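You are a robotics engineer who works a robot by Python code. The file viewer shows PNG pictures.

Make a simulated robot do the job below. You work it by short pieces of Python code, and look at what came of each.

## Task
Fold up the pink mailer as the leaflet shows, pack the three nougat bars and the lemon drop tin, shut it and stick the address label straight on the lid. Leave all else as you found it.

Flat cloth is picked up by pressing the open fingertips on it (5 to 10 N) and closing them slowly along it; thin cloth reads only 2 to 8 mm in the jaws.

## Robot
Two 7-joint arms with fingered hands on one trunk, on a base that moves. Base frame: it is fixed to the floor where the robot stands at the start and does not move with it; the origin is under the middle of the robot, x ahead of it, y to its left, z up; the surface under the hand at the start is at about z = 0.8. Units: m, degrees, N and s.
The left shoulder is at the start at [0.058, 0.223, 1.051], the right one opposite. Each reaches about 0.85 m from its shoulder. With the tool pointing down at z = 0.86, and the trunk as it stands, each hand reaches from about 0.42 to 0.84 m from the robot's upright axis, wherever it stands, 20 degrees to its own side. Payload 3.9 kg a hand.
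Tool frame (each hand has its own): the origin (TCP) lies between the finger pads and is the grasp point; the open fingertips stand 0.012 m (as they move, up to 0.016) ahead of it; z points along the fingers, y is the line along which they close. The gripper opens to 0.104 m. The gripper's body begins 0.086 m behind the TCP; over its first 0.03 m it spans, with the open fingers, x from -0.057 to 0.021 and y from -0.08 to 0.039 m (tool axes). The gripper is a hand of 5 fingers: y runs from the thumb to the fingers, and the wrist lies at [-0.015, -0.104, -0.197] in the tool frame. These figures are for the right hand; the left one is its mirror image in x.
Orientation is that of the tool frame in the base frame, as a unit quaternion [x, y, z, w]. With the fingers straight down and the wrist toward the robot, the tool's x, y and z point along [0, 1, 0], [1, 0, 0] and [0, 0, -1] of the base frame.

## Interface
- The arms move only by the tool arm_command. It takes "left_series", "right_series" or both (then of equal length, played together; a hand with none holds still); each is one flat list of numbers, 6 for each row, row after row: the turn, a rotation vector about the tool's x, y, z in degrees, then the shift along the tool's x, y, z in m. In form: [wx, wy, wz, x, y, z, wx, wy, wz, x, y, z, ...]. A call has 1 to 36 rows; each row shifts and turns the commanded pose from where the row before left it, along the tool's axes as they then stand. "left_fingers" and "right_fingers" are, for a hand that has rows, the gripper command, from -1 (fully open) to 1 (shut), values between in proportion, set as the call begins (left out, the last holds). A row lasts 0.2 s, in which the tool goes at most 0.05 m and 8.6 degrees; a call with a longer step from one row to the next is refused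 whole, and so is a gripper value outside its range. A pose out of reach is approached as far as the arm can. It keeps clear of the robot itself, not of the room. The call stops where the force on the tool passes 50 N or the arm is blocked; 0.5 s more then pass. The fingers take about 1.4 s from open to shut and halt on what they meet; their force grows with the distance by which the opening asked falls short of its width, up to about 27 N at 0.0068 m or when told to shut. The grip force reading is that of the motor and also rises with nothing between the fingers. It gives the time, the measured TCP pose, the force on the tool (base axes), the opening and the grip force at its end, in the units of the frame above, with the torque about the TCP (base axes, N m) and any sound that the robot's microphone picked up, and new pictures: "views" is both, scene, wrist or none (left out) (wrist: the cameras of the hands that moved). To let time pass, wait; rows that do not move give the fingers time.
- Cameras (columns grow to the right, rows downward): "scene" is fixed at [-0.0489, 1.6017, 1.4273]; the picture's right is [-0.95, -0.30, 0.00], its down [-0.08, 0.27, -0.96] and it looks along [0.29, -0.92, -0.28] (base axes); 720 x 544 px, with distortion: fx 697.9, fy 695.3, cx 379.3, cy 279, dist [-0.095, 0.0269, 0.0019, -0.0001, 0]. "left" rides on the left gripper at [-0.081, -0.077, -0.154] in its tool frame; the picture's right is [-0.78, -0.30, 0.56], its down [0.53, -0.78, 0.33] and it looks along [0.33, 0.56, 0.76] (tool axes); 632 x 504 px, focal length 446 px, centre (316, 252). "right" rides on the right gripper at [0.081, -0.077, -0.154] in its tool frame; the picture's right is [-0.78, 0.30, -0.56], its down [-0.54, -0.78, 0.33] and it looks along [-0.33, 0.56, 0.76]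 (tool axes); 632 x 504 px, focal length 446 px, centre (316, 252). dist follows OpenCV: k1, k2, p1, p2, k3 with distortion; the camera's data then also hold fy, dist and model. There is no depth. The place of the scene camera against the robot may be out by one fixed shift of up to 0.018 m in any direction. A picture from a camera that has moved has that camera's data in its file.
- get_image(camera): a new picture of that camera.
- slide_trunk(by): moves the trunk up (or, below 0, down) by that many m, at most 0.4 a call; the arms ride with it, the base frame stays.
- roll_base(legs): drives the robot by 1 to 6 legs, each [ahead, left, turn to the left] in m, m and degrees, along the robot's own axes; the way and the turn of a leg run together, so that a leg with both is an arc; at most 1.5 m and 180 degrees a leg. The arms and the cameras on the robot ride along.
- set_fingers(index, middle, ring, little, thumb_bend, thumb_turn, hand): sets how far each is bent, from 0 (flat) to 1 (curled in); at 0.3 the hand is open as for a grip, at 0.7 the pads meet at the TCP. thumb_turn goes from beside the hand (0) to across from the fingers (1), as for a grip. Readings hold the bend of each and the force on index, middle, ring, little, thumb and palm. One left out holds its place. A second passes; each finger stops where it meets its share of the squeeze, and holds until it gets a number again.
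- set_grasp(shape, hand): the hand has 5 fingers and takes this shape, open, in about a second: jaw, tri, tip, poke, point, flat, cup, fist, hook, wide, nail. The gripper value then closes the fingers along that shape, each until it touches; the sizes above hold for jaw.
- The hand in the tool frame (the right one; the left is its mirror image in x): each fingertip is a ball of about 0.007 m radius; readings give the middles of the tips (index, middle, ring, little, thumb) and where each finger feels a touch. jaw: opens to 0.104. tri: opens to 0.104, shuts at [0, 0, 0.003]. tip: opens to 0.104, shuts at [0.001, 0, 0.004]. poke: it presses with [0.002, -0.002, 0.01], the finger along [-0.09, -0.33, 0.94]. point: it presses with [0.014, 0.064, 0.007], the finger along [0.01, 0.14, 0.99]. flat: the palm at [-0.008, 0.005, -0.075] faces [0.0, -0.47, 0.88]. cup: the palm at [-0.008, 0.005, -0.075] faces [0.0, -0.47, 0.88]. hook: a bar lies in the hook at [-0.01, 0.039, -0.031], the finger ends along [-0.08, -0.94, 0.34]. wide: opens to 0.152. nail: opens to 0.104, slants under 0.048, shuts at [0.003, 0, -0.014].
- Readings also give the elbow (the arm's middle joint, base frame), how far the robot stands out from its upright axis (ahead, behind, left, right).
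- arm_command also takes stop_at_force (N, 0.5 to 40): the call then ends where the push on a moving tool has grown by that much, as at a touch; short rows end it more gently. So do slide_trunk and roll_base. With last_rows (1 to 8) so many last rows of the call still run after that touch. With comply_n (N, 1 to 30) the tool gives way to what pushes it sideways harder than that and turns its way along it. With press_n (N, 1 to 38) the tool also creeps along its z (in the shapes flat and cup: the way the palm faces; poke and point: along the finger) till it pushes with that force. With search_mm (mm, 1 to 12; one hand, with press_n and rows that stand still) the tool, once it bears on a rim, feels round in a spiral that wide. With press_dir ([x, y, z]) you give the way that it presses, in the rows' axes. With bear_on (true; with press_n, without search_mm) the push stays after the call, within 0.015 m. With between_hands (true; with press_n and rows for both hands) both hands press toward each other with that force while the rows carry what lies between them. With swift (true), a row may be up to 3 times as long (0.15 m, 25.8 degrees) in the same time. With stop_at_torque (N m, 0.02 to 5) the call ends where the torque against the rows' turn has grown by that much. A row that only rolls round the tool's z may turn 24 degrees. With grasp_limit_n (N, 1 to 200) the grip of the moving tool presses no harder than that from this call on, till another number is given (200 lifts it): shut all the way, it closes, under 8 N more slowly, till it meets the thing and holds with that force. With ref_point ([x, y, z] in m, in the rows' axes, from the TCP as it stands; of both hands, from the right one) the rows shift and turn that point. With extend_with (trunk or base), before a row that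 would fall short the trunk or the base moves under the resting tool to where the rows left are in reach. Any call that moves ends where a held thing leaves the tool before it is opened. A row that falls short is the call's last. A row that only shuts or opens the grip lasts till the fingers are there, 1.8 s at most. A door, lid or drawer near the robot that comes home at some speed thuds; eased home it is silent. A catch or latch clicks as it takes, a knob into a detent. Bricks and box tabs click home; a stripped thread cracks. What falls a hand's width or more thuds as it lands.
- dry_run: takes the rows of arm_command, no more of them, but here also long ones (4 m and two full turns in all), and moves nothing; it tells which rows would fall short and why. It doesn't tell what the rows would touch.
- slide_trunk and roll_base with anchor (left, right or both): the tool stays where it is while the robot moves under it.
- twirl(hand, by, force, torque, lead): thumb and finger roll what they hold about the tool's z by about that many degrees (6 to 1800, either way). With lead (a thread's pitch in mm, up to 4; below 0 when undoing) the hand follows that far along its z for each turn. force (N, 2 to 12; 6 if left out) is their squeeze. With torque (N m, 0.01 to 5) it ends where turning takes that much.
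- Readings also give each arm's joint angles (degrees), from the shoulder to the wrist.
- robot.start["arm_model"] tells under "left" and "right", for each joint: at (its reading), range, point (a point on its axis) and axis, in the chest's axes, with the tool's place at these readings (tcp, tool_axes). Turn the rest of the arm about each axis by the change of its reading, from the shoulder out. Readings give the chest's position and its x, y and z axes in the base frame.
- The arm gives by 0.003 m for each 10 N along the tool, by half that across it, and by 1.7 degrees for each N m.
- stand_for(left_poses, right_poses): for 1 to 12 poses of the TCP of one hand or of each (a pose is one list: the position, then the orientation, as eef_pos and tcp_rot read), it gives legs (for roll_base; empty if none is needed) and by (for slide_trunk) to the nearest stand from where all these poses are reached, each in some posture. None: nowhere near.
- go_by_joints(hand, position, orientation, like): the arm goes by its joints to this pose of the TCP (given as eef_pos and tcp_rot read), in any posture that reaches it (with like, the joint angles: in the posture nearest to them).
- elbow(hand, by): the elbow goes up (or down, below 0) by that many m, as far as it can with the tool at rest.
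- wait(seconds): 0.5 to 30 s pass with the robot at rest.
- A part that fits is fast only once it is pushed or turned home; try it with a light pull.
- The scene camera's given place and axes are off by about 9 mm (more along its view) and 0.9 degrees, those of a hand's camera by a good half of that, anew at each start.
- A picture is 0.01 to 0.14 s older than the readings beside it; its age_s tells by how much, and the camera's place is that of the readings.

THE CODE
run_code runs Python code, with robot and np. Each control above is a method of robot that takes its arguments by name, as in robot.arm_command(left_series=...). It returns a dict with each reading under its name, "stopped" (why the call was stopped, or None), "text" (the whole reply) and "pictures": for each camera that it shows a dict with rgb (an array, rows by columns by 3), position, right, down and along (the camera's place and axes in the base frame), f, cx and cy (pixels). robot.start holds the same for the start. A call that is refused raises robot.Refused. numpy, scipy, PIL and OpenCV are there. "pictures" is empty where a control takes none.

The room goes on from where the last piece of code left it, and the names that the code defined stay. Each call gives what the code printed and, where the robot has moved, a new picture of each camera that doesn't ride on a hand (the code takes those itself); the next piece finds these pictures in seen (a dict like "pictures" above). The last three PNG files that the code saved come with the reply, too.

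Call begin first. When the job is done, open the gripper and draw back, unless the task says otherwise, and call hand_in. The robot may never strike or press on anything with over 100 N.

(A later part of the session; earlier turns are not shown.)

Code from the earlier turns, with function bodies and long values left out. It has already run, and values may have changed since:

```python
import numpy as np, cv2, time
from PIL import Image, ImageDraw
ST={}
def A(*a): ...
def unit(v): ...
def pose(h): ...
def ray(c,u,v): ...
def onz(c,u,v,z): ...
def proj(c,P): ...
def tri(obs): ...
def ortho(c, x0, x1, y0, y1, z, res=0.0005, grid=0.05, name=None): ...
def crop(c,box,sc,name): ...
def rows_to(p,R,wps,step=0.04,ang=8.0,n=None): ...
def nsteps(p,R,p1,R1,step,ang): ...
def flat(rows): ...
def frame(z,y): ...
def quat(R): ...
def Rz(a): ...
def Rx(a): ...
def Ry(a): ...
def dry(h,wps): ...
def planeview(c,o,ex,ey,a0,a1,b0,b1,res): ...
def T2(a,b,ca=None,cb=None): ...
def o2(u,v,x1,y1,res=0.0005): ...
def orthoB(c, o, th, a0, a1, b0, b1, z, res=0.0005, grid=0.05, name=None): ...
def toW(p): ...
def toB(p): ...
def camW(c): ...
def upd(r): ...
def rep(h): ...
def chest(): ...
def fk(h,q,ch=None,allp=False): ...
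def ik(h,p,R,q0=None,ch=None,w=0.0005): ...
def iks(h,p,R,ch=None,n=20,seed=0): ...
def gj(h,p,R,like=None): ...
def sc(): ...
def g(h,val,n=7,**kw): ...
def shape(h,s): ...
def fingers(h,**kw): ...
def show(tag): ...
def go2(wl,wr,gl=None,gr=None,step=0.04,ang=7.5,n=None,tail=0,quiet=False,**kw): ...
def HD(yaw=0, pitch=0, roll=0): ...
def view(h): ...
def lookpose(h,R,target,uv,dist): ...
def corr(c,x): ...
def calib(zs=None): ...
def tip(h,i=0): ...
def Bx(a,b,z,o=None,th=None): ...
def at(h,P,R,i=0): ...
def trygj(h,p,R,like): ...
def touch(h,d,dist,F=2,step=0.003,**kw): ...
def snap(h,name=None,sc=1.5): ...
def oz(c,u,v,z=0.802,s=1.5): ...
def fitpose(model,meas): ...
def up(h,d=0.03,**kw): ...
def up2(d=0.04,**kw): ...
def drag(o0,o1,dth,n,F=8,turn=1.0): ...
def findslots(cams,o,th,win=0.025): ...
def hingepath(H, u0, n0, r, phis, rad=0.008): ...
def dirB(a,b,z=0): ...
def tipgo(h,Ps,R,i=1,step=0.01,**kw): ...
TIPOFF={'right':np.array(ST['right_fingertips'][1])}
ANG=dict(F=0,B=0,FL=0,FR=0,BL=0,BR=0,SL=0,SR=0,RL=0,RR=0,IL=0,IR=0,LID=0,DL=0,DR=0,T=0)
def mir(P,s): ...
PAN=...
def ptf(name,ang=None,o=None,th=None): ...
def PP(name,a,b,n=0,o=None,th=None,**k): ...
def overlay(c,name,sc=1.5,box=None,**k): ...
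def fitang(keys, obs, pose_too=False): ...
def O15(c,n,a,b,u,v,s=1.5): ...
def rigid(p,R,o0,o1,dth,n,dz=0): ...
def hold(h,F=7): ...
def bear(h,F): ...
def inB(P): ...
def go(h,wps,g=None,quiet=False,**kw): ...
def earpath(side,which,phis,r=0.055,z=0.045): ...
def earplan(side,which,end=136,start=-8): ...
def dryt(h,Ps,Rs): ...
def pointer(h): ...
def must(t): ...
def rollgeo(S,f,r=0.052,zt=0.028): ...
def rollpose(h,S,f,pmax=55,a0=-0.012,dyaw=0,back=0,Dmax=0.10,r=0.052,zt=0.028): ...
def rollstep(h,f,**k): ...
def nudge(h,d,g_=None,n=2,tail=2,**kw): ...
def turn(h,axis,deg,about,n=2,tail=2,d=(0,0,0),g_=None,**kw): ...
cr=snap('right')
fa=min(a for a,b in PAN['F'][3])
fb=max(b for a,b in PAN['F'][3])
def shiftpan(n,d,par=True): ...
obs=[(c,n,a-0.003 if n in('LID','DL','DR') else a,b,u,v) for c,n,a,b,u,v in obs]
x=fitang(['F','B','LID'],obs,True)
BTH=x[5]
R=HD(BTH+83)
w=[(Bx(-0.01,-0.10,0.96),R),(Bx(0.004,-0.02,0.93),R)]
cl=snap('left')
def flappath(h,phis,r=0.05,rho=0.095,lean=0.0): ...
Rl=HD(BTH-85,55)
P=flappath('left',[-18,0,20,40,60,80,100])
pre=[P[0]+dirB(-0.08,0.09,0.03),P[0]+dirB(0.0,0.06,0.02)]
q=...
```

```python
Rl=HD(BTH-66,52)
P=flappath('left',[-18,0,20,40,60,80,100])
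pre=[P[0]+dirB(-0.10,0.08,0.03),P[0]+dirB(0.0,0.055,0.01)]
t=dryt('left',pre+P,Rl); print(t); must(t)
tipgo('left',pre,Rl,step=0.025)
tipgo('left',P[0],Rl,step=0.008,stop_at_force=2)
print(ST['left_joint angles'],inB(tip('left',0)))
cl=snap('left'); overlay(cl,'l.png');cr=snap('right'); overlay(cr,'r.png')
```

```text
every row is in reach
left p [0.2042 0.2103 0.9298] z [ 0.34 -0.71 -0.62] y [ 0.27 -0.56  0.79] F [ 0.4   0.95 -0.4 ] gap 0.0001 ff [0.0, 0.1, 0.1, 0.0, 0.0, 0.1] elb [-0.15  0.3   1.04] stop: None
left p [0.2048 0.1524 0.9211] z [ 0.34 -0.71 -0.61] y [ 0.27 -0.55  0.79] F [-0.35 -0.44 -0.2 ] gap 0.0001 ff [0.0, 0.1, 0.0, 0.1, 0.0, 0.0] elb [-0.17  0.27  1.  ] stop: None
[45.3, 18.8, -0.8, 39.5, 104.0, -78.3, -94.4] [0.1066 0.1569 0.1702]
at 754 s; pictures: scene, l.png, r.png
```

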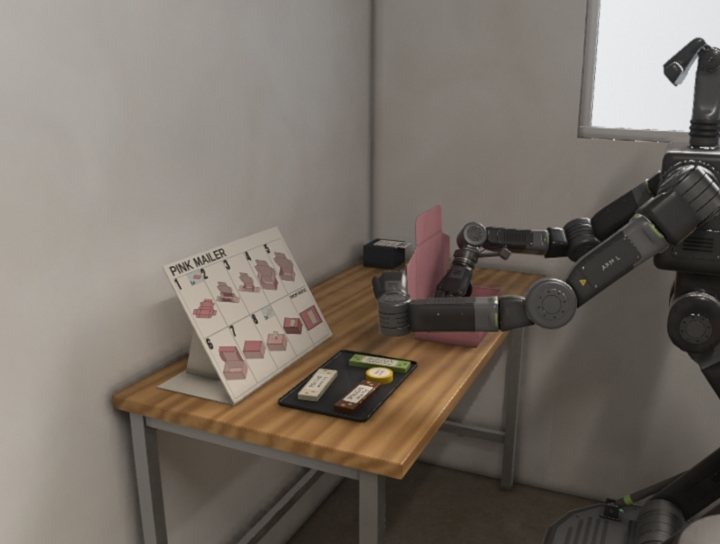

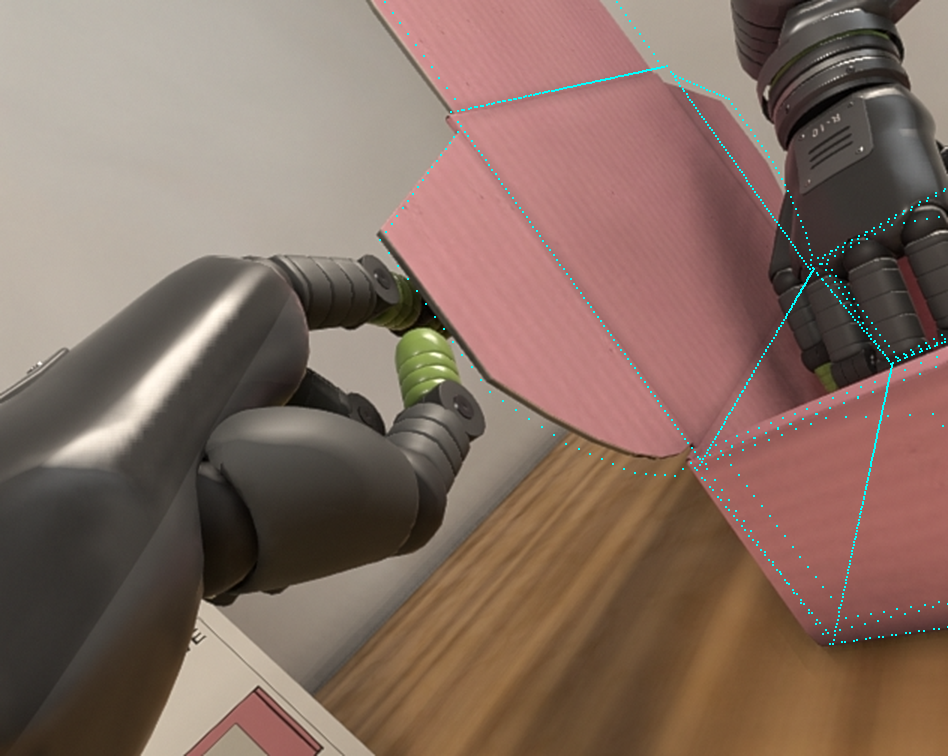

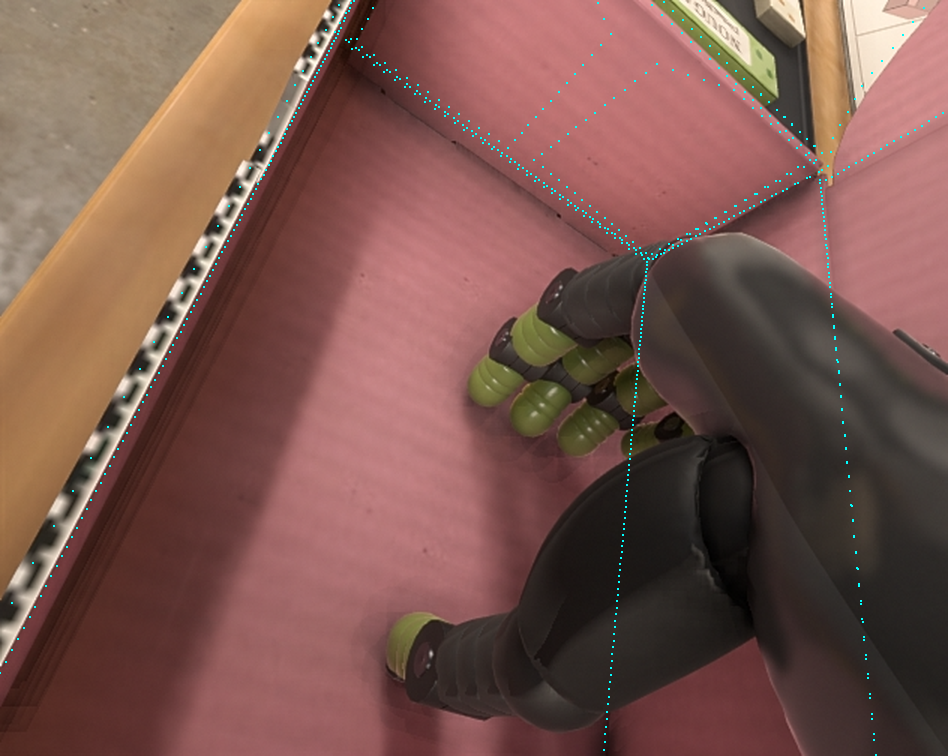

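```python
for ph,ln in ((0,0),(20,0.006),(40,0.010),(60,0.012)):
    tipgo('left',flappath('left',[ph],r=0.048,lean=ln),Rl,step=0.005,quiet=True)
    print(ph,ST['left_ft_force'],ST['left_finger forces'],ST['right_ft_force'],inB(tip('left',0)))
cl=snap('left'); overlay(cl,'l.png',DL=60,LID=10)
```

```text
0 [ 0.17 -0.59  0.6 ] [0.6, 0.0, 0.0, 0.0, 0.0, 0.0] [-2.78 -2.12 12.5 ] [0.0907 0.1623 0.1668]
20 [ 1.28  1.15 -1.3 ] [1.5, 0.0, 0.0, 0.1, 0.0, 0.1] [-2.99 -1.13 10.8 ] [0.0676 0.1634 0.1693]
40 [ 2.3   1.96 -1.4 ] [2.5, 0.0, 0.0, 0.0, 0.0, 0.1] [-2.5  -0.17 11.6 ] [0.0495 0.1558 0.1663]
60 [ 2.01  1.83 -1.  ] [3.4, 0.1, 0.1, 0.0, 0.1, 0.0] [-2.35 -0.56 11.  ] [0.0364 0.1459 0.1675]
at 760 s; pictures: scene, l.png
```

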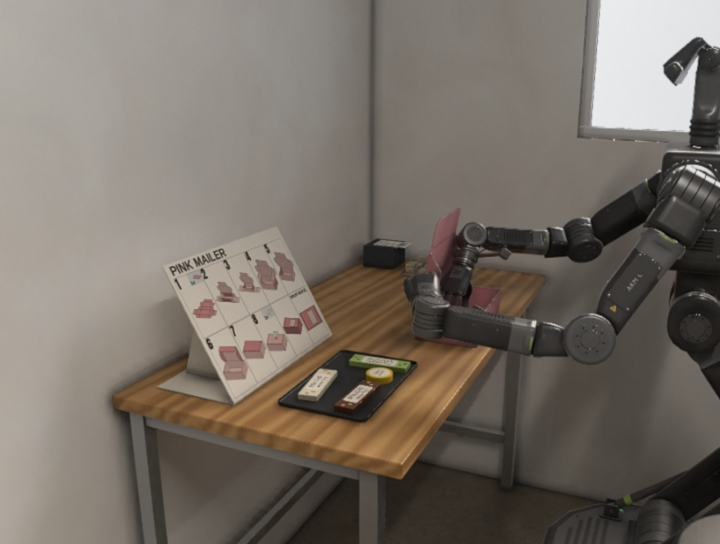

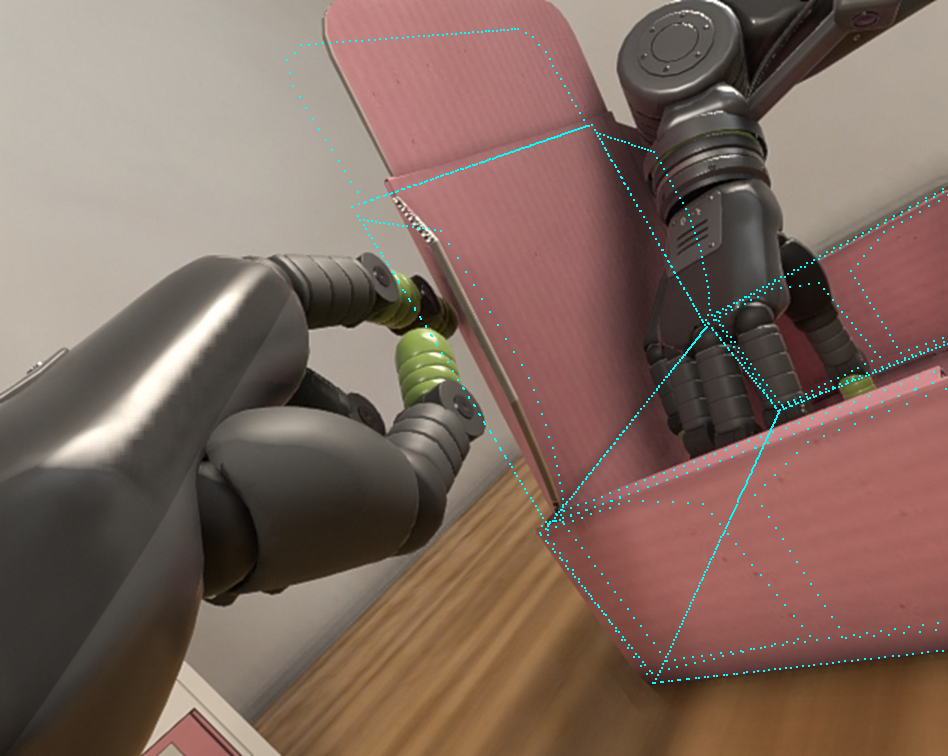

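```python
x=fitang(['B','LID','DL'],[O15(cl,'LID',0.303,0.114,387,181),O15(cl,'DL',0.27,0.183,437,242),O15(cl,'LID',0.303,-0.114,609,111),O15(cl,'LID',0.151,0.114,556,513)])
print(inB(PP('LID',0.246,0.114,B=x[0],LID=x[1])))
for Q in [Bx(0.024,0.136,0.968),Bx(0.017,0.124,0.968),Bx(0.017,0.113,0.968)]:
    tipgo('left',Q,Rl,step=0.004,quiet=True)
    print(ST['left_ft_force'],ST['left_finger forces'],ST['right_ft_force'],inB(tip('left',0)))
cl=snap('left'); overlay(cl,'l.png',DL=100,LID=12);cr=snap('right'); overlay(cr,'r.png',DL=100,LID=12)
```

```text
{'B': np.float64(90.3), 'LID': np.float64(9.8), 'DL': np.float64(47.0)} [] res [-5.3 -0.1  0.2  0.3  4.2 -2.9  1.7  6. ]
[0.0591 0.114  0.1685]
[ 2.38  2.17 -0.6 ] [2.9, 0.1, 0.0, 0.0, 0.0, 0.0] [-3.23 -1.76 10.6 ] [0.0246 0.1335 0.17  ]
[0.   1.81 0.9 ] [1.6, 0.0, 0.0, 0.0, 0.0, 0.1] [-1.79 -2.01 12.3 ] [0.0138 0.123  0.1688]
[-0.26  1.48  0.2 ] [1.5, 0.0, 0.1, 0.0, 0.0, 0.0] [-0.98 -0.21 12.1 ] [0.0163 0.1133 0.1655]
at 764 s; pictures: scene, l.png, r.png
```

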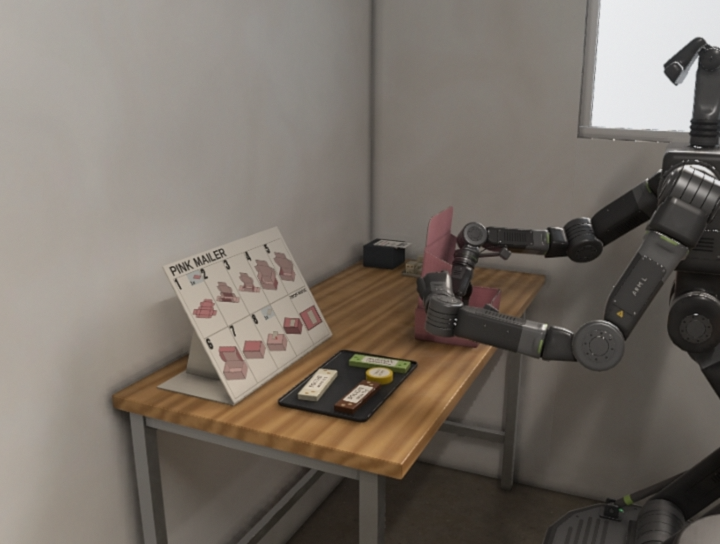

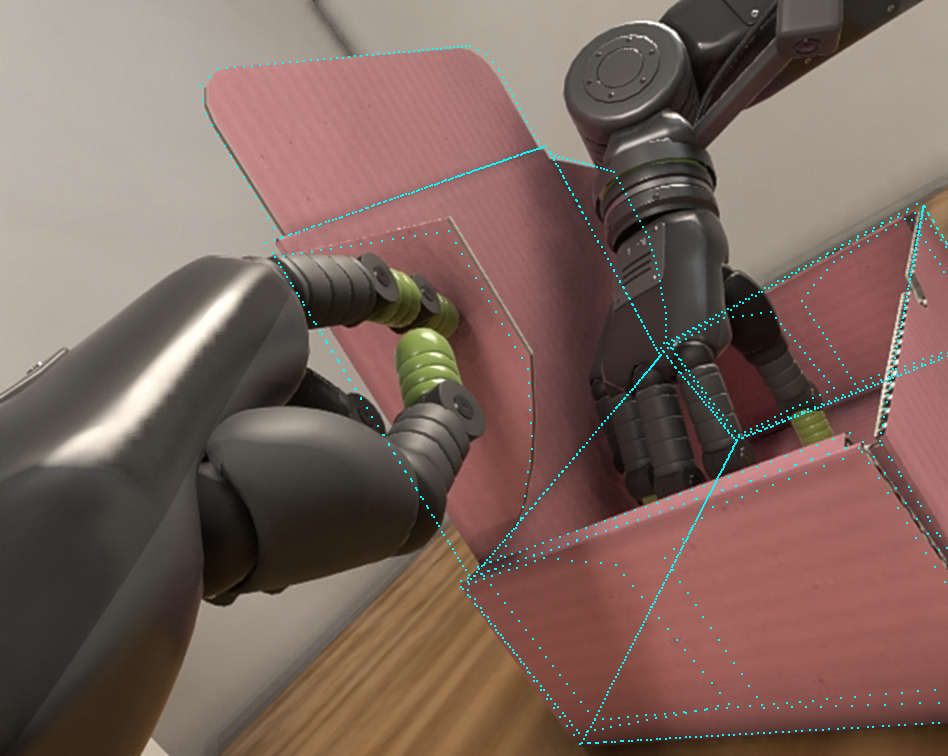

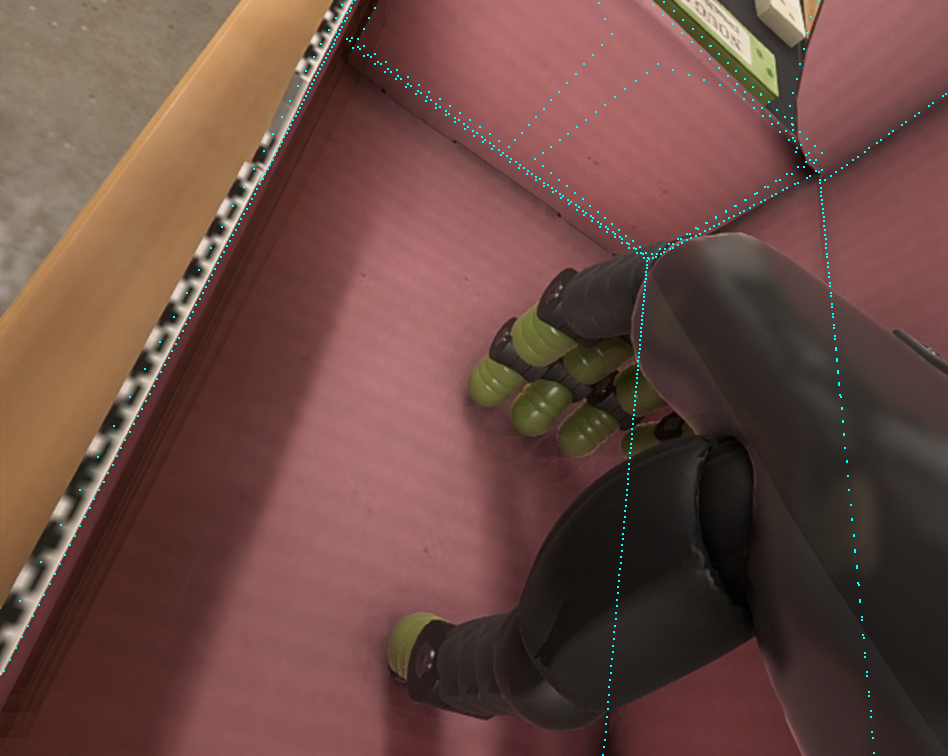

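```python
for n in ('LID','DL','DR','T'): shiftpan(n,0.002)
PAN['B']=('base',(0.076,0),(1,0),[(0.076,-0.12),(0.153,-0.12),(0.153,0.12),(0.076,0.12)])
tipgo('left',[Bx(0.022,0.135,0.968),Bx(0.035,0.165,0.968),Bx(0.03,0.21,0.975),Bx(-0.04,0.23,1.0)],Rl,step=0.008)
cl=snap('left'); overlay(cl,'l.png',DL=62,LID=6)
```

```text
left p [0.0577 0.2184 0.9492] z [ 0.34 -0.71 -0.62] y [ 0.27 -0.55  0.79] F [0.59 0.17 0.4 ] gap 0.096 ff [0.1, 0.1, 0.0, 0.1, 0.0, 0.1] elb [-0.31  0.34  0.95] stop: None
at 770 s; pictures: scene, l.png
```

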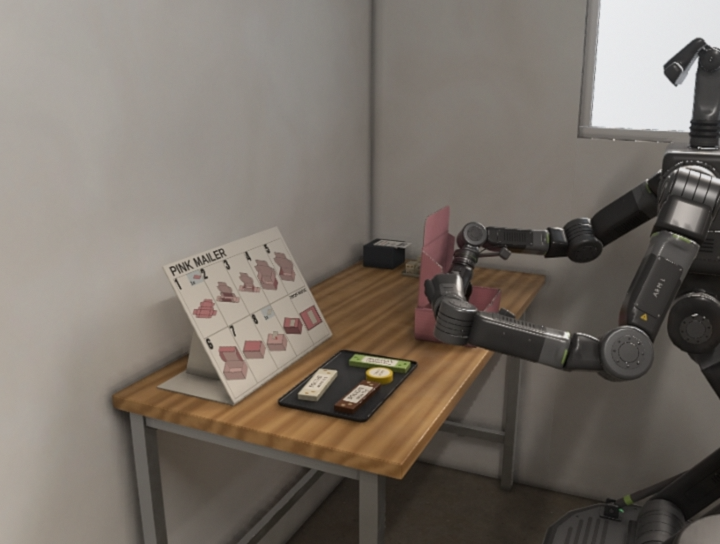

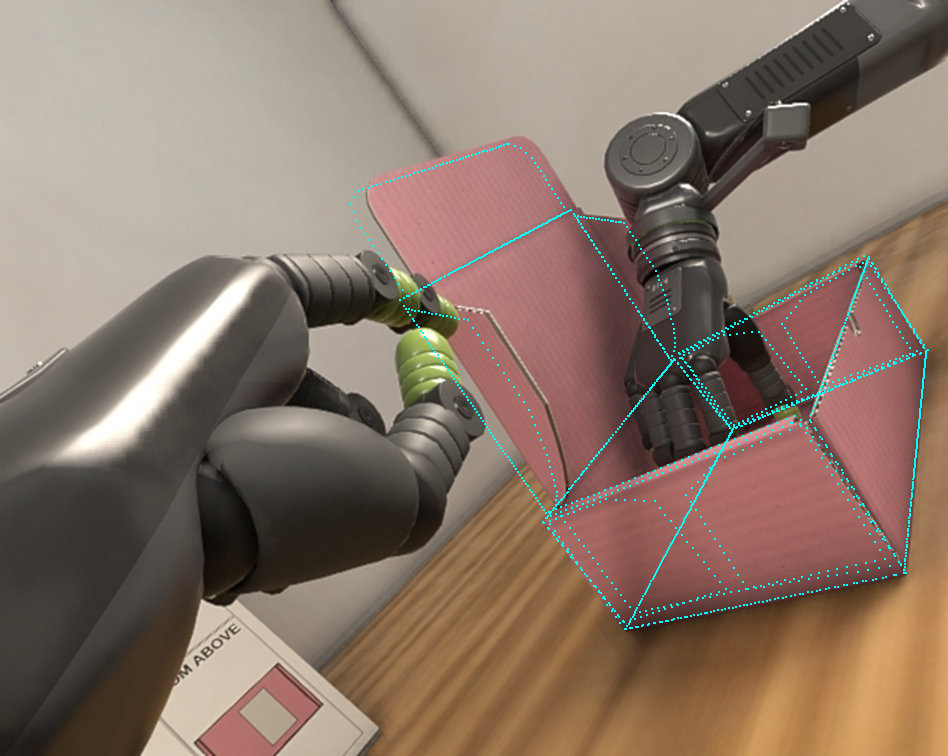

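```python
x=fitang(['LID','DL'],[O15(cl,'DL',0.272,0.183,491,312),O15(cl,'DL',0.22,0.183,548,402),O15(cl,'LID',0.305,-0.114,580,207)])
ANG.update(LID=x[0],DL=x[1])
p,R=pose('right')
w=[(p+A(0,0,0.012),R),(p+A(-0.015,0,0.04),R),(p+A(-0.03,-0.02,0.11),R),(Bx(-0.06,-0.2,0.97),HD(BTH+70,30)),(Bx(-0.05,-0.28,0.95),HD(BTH+66,52))]
must(dry('right',w)); go('right',w[:3],step=0.012); go('right',w[3:],step=0.03)
shape('left','jaw'); 
R=HD(BTH-83)
w=[(Bx(-0.06,0.17,0.97),HD(BTH-72,30)),(Bx(-0.03,0.05,0.95),R),(Bx(-0.005,0.02,0.92),R)]
t=dry('left',w+[(Bx(0.01,0.02,0.816),R)]); print(t); must(t)
go('left',w,g=-0.2,step=0.02)
cr=snap('right'); overlay(cr,'r.png')
```

```text
{'LID': np.float64(8.6), 'DL': np.float64(68.8)} [] res [ 0.2 -0.   0.3  0.7 -1.9 -1.3]
right p [ 0.0899 -0.0883  0.9175] z [ 0. -0. -1.] y [ 0.09  1.   -0.  ] F [0.24 0.53 0.8 ] gap 0.064 ff [0.1, 0.0, 0.1, 0.0, 0.0, 0.1] elb [-0.15 -0.36  1.02] stop: None
right p [ 0.0638 -0.33    0.9491] z [ 0.3   0.73 -0.61] y [0.23 0.57 0.79] F [ 0.69 -0.83  0.3 ] gap 0.064 ff [0.1, 0.1, 0.0, 0.0, 0.0, 0.1] elb [-0.29 -0.45  0.95] stop: None
every row is in reach
left fingertips at the last pose, as now bent (base frame): [[0.262, -0.097, 0.811], [0.279, -0.095, 0.81], [0.295, -0.09, 0.814], [0.311, -0.09, 0.832], [0.261, 0.019, 0.813]]
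left p [ 0.1042 -0.0254  0.9194] z [-0.  0. -1.] y [ 0.16 -0.99 -0.  ] F [0.29 0.13 0.2 ] gap 0.0644 ff [0.1, 0.1, 0.1, 0.0, 0.0, 0.0] elb [-0.14  0.24  1.02] stop: None
at 782 s; pictures: scene, r.png
```

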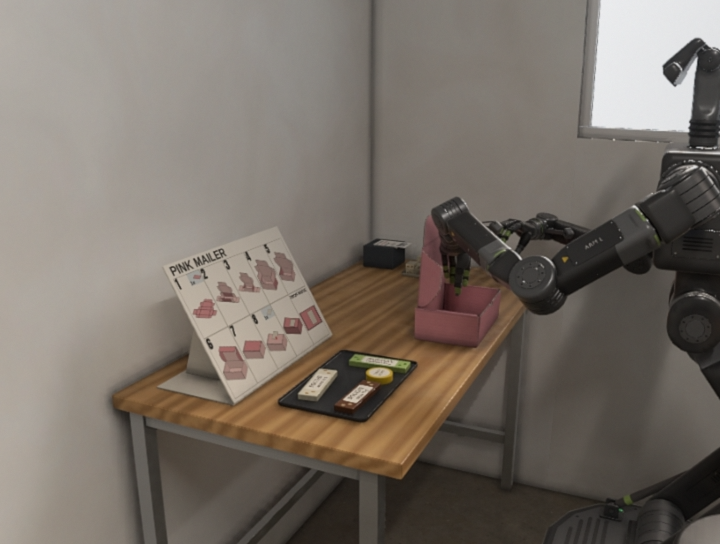

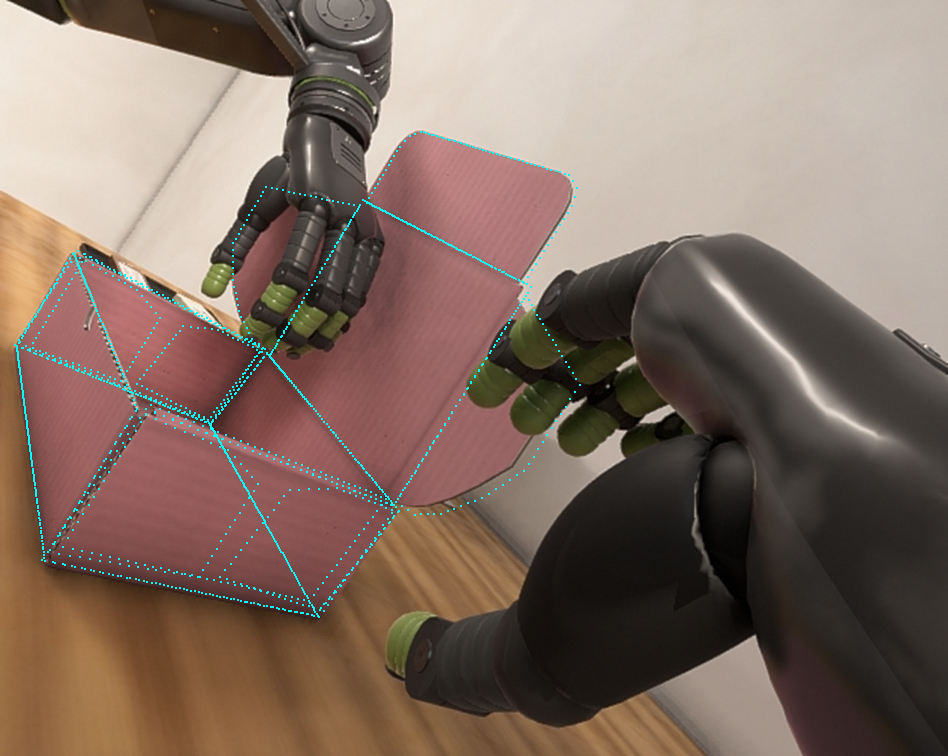

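```python
R=HD(BTH-62)
w=[(Bx(-0.012,-0.012,0.92),R),(Bx(-0.004,-0.012,0.87),R),(Bx(0.001,-0.012,0.826),R)]
must(dry('left',w))
go('left',w[0],step=0.015)
go('left',w[1:],step=0.006,stop_at_force=2)
hold('left',12)
shape('right','point'); upd(robot.wait(seconds=1.0))
TIPOFF['right']=np.array(ST['right_fingertips'][0]); print(TIPOFF)
Rr=HD(BTH+66,52)
P=flappath('right',[-18,0,20,40,60,80,100],lean=0.005)
pre=[P[0]+dirB(-0.10,-0.09,0.03),P[0]+dirB(0.0,-0.055,0.01)]
t=dryt('right',pre+P,Rr); print(t); must(t)
tipgo('right',pre,Rr,step=0.025)
tipgo('right',P[0],Rr,step=0.008,stop_at_force=2)
cr=snap('right'); overlay(cr,'r.png')
```

```text
left p [ 0.0951 -0.0634  0.9189] z [ 0.01 -0.   -1.  ] y [ 0.5  -0.86  0.  ] F [ 0.19  1.03 -0.9 ] gap 0.0644 ff [0.0, 0.0, 0.0, 0.0, 0.1, 0.0] elb [-0.15  0.23  1.  ] stop: None
left p [ 0.109  -0.0592  0.8256] z [-0.  0. -1.] y [ 0.5  -0.87 -0.  ] F [-0.21  0.08 -0.1 ] gap 0.0644 ff [0.0, 0.0, 0.0, 0.0, 0.0, 0.0] elb [-0.17  0.22  0.98] stop: None
STOP left stopped in row 6 (left hand): the force on the tool changed by as much as was asked; the commanded pose now lies on the row's line, as far along as the tool got
left p [ 0.1103 -0.0601  0.8144] z [-0.   -0.01 -1.  ] y [ 0.5  -0.87  0.01] F [-0.42 -0.75 11.5 ] gap 0.056 ff [4.0, 1.1, 0.0, 0.0, 6.1, 0.0] elb [-0.17  0.22  0.98] stop: None
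{'right': array([0.0142, 0.0629, 0.0003]), 'left': array([-0.0141,  0.063 , -0.0004])}
right hand would fall short: row 2 (row 2: the arm is stretched; short by 0.007 m and 0.0 degrees; another posture of the arm reaches the last pose; with extend_with the robot looks for a place from which the rows are in reach)
Traceback (most recent call last):
  File "code126", line 12, in <module>
    t=dryt('right',pre+P,Rr); print(t); must(t)
                                        ~~~~^^^
  File "code81", line 4, in must
    if not t.startswith('every'): raise RuntimeError(t)
                                  ^^^^^^^^^^^^^^^^^^^^^
RuntimeError: right hand would fall short: row 2 (row 2: the arm is stretched; short by 0.007 m and 0.0 degrees; another posture of the arm reaches the last pose; with extend_with the robot looks for a place from which the rows are in reach)
at 793 s; pictures: scene
```

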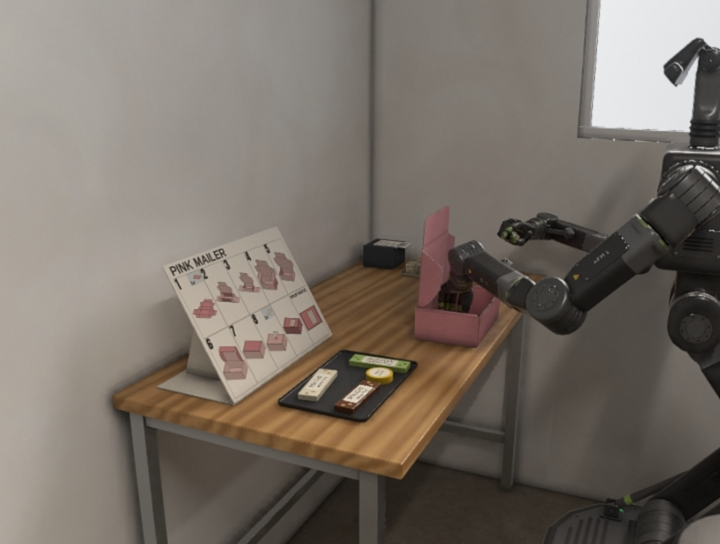

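```python
Rr=HD(BTH+61,52)
pre=[P[0]+dirB(-0.10,-0.08,0.02),P[0]+dirB(-0.003,-0.05,0.005)]
t=dryt('right',pre+P,Rr); print(t); must(t)
tipgo('right',pre,Rr,step=0.025)
tipgo('right',P[0],Rr,step=0.008,stop_at_force=2)
cr=snap('right'); overlay(cr,'r.png')
```

```text
every row is in reach
right p [ 0.2066 -0.297   0.9246] z [ 0.36  0.7  -0.61] y [0.28 0.55 0.79] F [-0.02  0.2  -0.2 ] gap 0.096 ff [0.0, 0.0, 0.0, 0.0, 0.0, 0.0] elb [-0.16 -0.4   1.02] stop: None
right p [ 0.211  -0.2451  0.9232] z [ 0.36  0.7  -0.62] y [0.28 0.55 0.79] F [0.1  0.01 0.4 ] gap 0.096 ff [0.1, 0.1, 0.0, 0.0, 0.0, 0.0] elb [-0.17 -0.38  0.99] stop: None
at 798 s; pictures: scene, r.png
```

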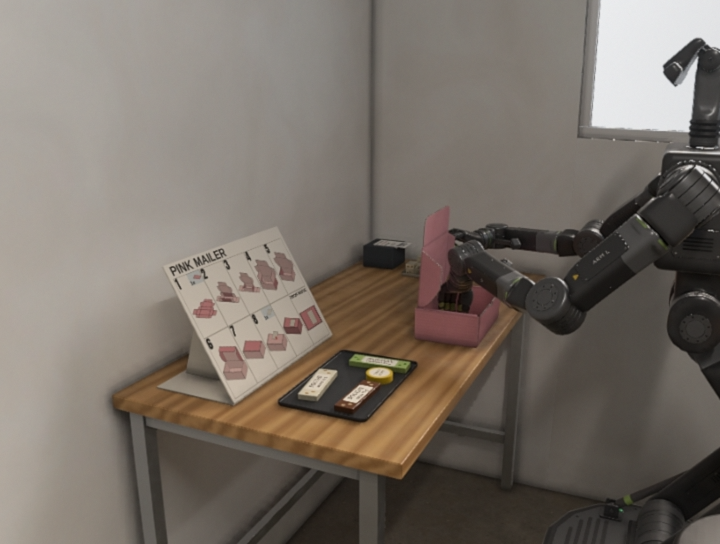

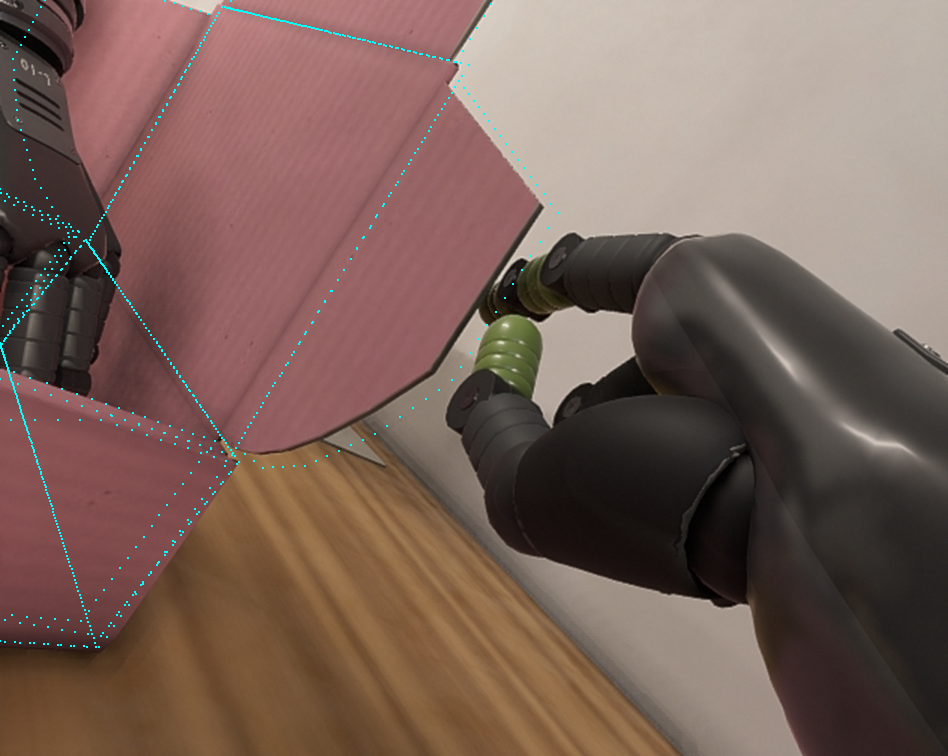

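```python
for ph,ln in ((-5,0.004),(20,0.009),(40,0.013),(60,0.015)):
    tipgo('right',flappath('right',[ph],r=0.043,lean=ln)[0]+dirB(0,0.002,0),Rr,step=0.005,quiet=True)
    print(ph,ST['right_ft_force'],ST['right_finger forces'],ST['left_ft_force'],inB(tip('right',0)))
for Q in [Bx(0.024,-0.132,0.968),Bx(0.019,-0.121,0.968),Bx(0.019,-0.111,0.968)]:
    tipgo('right',Q,Rr,step=0.004,quiet=True)
    print(ST['right_ft_force'],ST['right_finger forces'],ST['left_ft_force'],inB(tip('right',0)))
cr=snap('right'); overlay(cr,'r.png',DR=100,LID=12)
```

```text
-5 [ 1.42 -1.05  0.4 ] [0.8, 0.1, 0.1, 0.0, 1.0, 0.0] [-1.24  0.27 11.5 ] [ 0.0906 -0.1526  0.168 ]
20 [ 1.03 -0.19 -0.2 ] [1.5, 0.0, 0.0, 0.0, 0.0, 0.0] [-1.39 -0.15 10.9 ] [ 0.0685 -0.1554  0.168 ]
40 [ 2.56 -1.33 -1.  ] [2.5, 0.1, 0.0, 0.1, 0.1, 0.1] [-0.86  0.51 12.4 ] [ 0.0507 -0.1522  0.1655]
60 [ 3.12 -2.77 -1.  ] [3.8, 0.0, 0.1, 0.0, 0.0, 0.0] [-1.33  0.16 12.2 ] [ 0.0369 -0.1433  0.1701]
[ 4.63 -3.71 -0.3 ] [4.7, 0.0, 0.0, 0.1, 0.0, 0.0] [-1.83  1.11 12.7 ] [ 0.0242 -0.1326  0.1698]
[ 0.66 -1.44  1.2 ] [1.9, 0.1, 0.0, 0.0, 0.1, 0.1] [-0.89 -0.1  11.8 ] [ 0.0143 -0.1176  0.1675]
[-0.49 -1.97  0.  ] [1.8, 0.0, 0.1, 0.1, 0.1, 0.1] [-0.72  1.03 12.3 ] [ 0.0193 -0.1139  0.1646]
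at 807 s; pictures: scene, r.png
```

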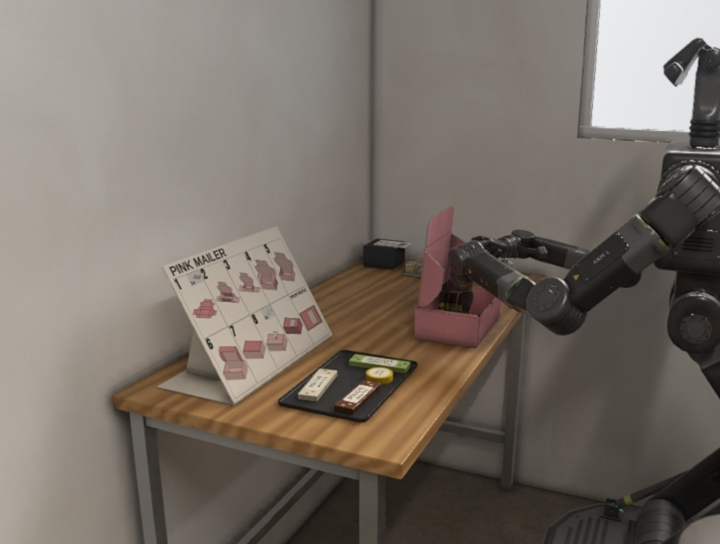

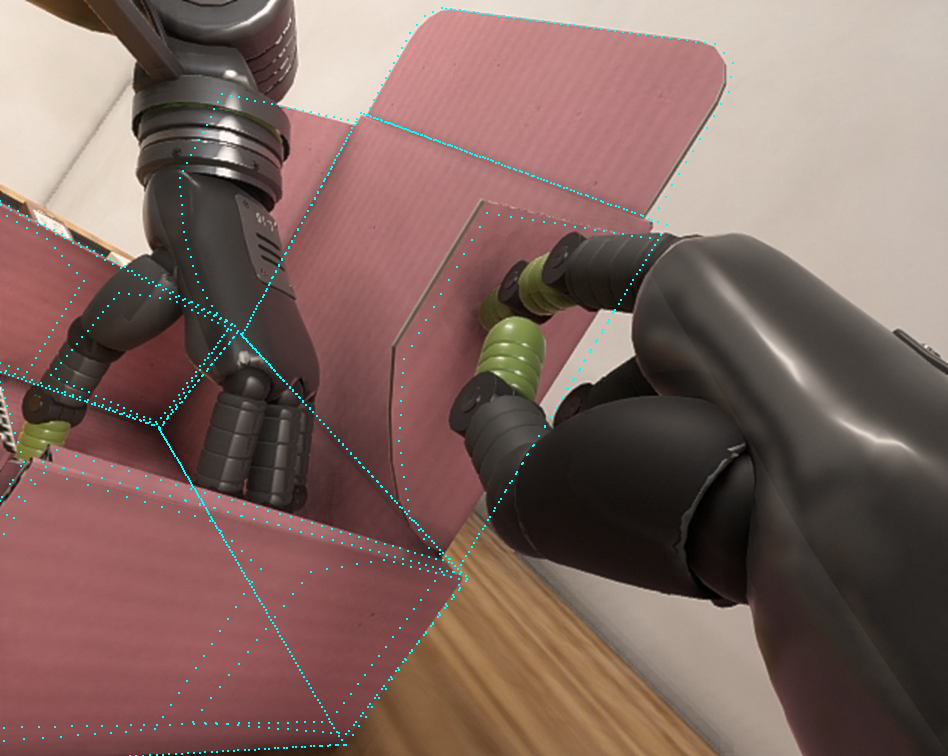

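```python
tipgo('right',[Bx(0.022,-0.135,0.968),Bx(0.035,-0.165,0.968),Bx(0.03,-0.21,0.975),Bx(-0.05,-0.24,1.01)],Rr,step=0.008)
p,R=pose('left')
w=[(p+A(0,0,0.012),R),(p+A(-0.015,0,0.04),R),(p+A(-0.035,0,0.11),R),(Bx(-0.09,0.10,0.95),HD(-50,5)),(A(0.02,0.22,0.96),HD(-25,5))]
must(dry('left',w)); go('left',w[:3],step=0.012); go('left',w[3:],step=0.03,g=-1)
cr=snap('right'); overlay(cr,'r.png',DR=68)
cl=snap('left','l.png')
```

```text
right p [ 0.0601 -0.3305  0.9612] z [ 0.36  0.7  -0.62] y [0.28 0.55 0.78] F [-0.09 -1.02 -1.1 ] gap 0.096 ff [0.0, 0.0, 0.0, 0.1, 0.0, 0.0] elb [-0.31 -0.46  0.95] stop: None
left p [ 0.0739 -0.0568  0.9175] z [-0.    0.01 -1.  ] y [ 0.49 -0.87 -0.01] F [ 0.04  0.51 -0.4 ] gap 0.061 ff [0.1, 0.0, 0.0, 0.0, 0.0, 0.0] elb [-0.16  0.24  1.  ] stop: None
left p [0.0197 0.2169 0.9579] z [ 0.08 -0.04 -1.  ] y [ 0.9  -0.43  0.09] F [-0.41  0.96  0.2 ] gap 0.0979 ff [0.0, 0.0, 0.1, 0.0, 0.0, 0.0] elb [-0.32  0.42  1.02] stop: None
at 820 s; pictures: scene, r.png, l.png
```

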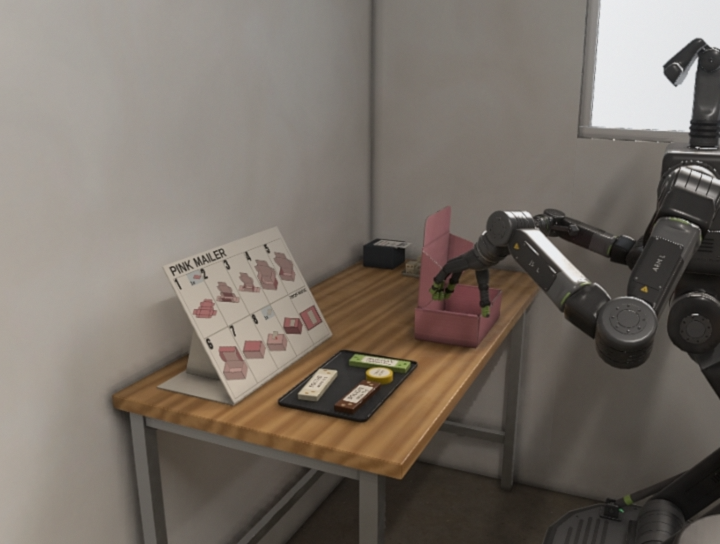

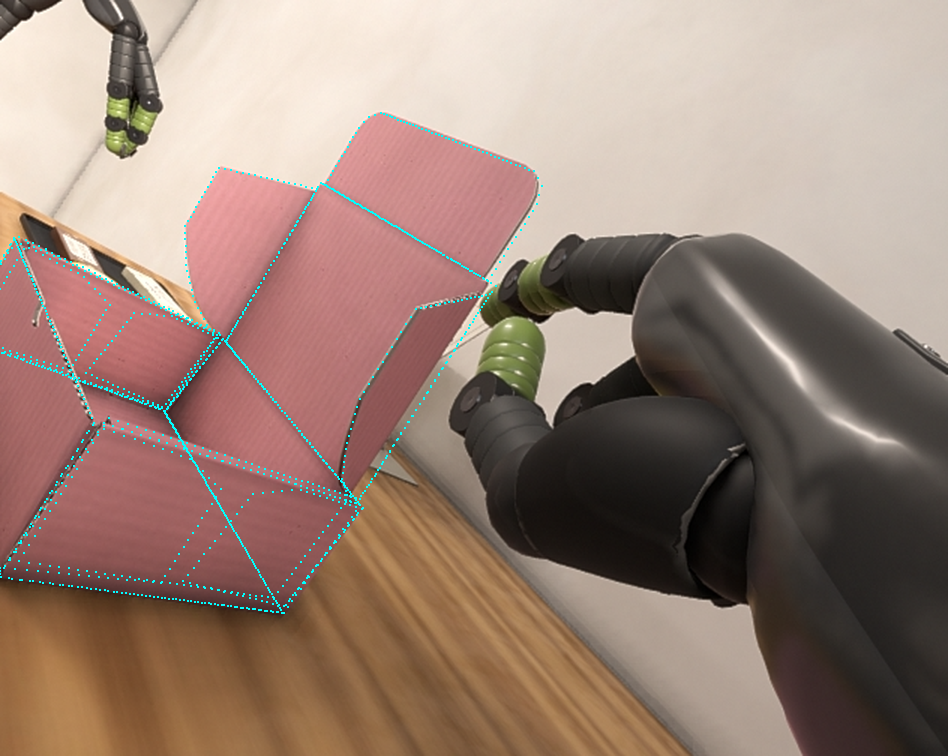

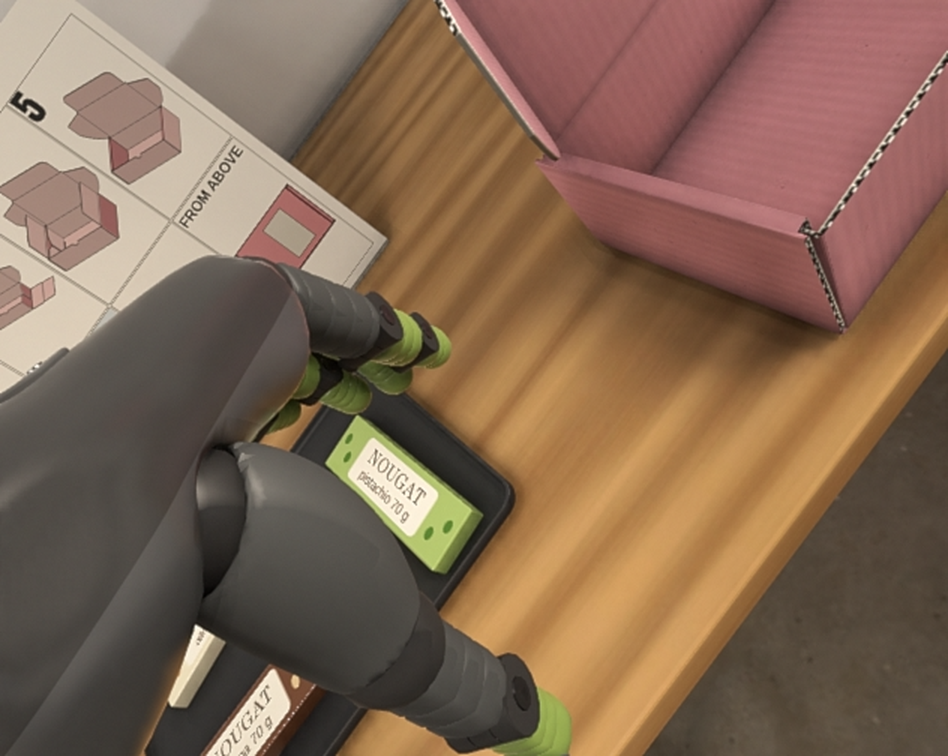

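```python
T=A(0.205,0.37,0.81)
views=[]
for R,uv,d in ((HD(-20,0),(470,230),0.37),(HD(-70,-5),(470,230),0.36)):
    p=lookpose('left',R,T,uv,d); print(p,dry('left',[(p,R)]).split('\n')[0])
```

```text
[0.1382 0.4656 0.982 ] every row is in reach
[0.2422 0.4647 0.9804] left hand would fall short: row 1 (row 1: the arm is stretched; short by 0.087 m and 12.0 degrees; no clear posture reaches the last pose from here; it does with the base 0.2 m ahead and 0.0 to the left; with extend_with the robot looks for a place from which the rows are in reach)
at 820 s; pictures: scene
```

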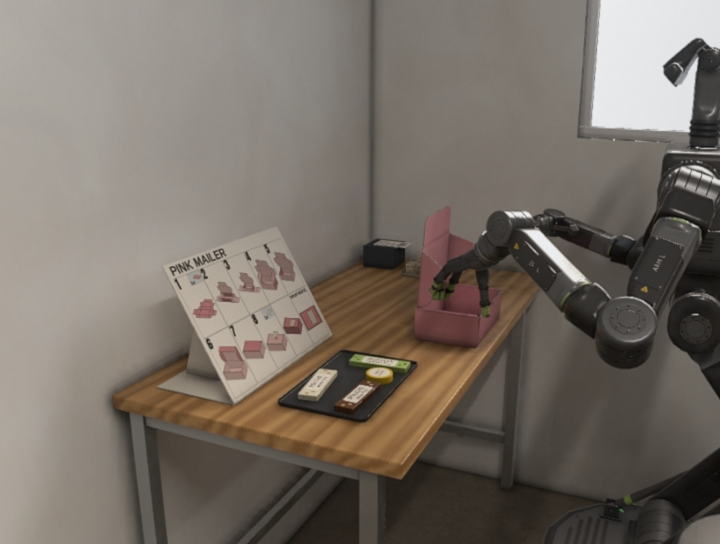

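```python
views=[]
for R,uv,d in ((HD(-20,0),(470,230),0.37),(HD(20,-8),(470,230),0.35)):
    p=lookpose('left',R,T,uv,d); t=dry('left',[(p,R)]); print(p,t.split('\n')[0])
    if t.startswith('every'):
        go('left',(p,R),step=0.03,g=0.3); upd(robot.wait(seconds=0.5)); views.append(snap('left'))
for i,c in enumerate(views):
    ortho(c,0.08,0.35,0.2,0.56,0.82,res=0.0004,name='o%d.png'%i)
Image.fromarray(np.hstack([c['rgb'] for c in views])).save('l.png')
```

```text
[0.1382 0.4656 0.982 ] every row is in reach
left p [0.1377 0.469  0.9811] z [-0.  0. -1.] y [ 0.94 -0.34 -0.  ] F [-0.99 -0.11 -0.2 ] gap 0.0368 ff [0.1, 0.0, 0.0, 0.1, 0.1, 0.0] elb [-0.23  0.43  1.09] stop: None
[0.1218 0.4118 0.9748] every row is in reach
left p [0.1225 0.411  0.976 ] z [-0.13 -0.05 -0.99] y [ 0.93  0.34 -0.14] F [ 0.42  0.75 -0.3 ] gap 0.0368 ff [0.0, 0.0, 0.0, 0.1, 0.0, 0.0] elb [-0.24  0.42  1.07] stop: None
at 826 s; pictures: scene, o0.png, o1.png, l.png
```

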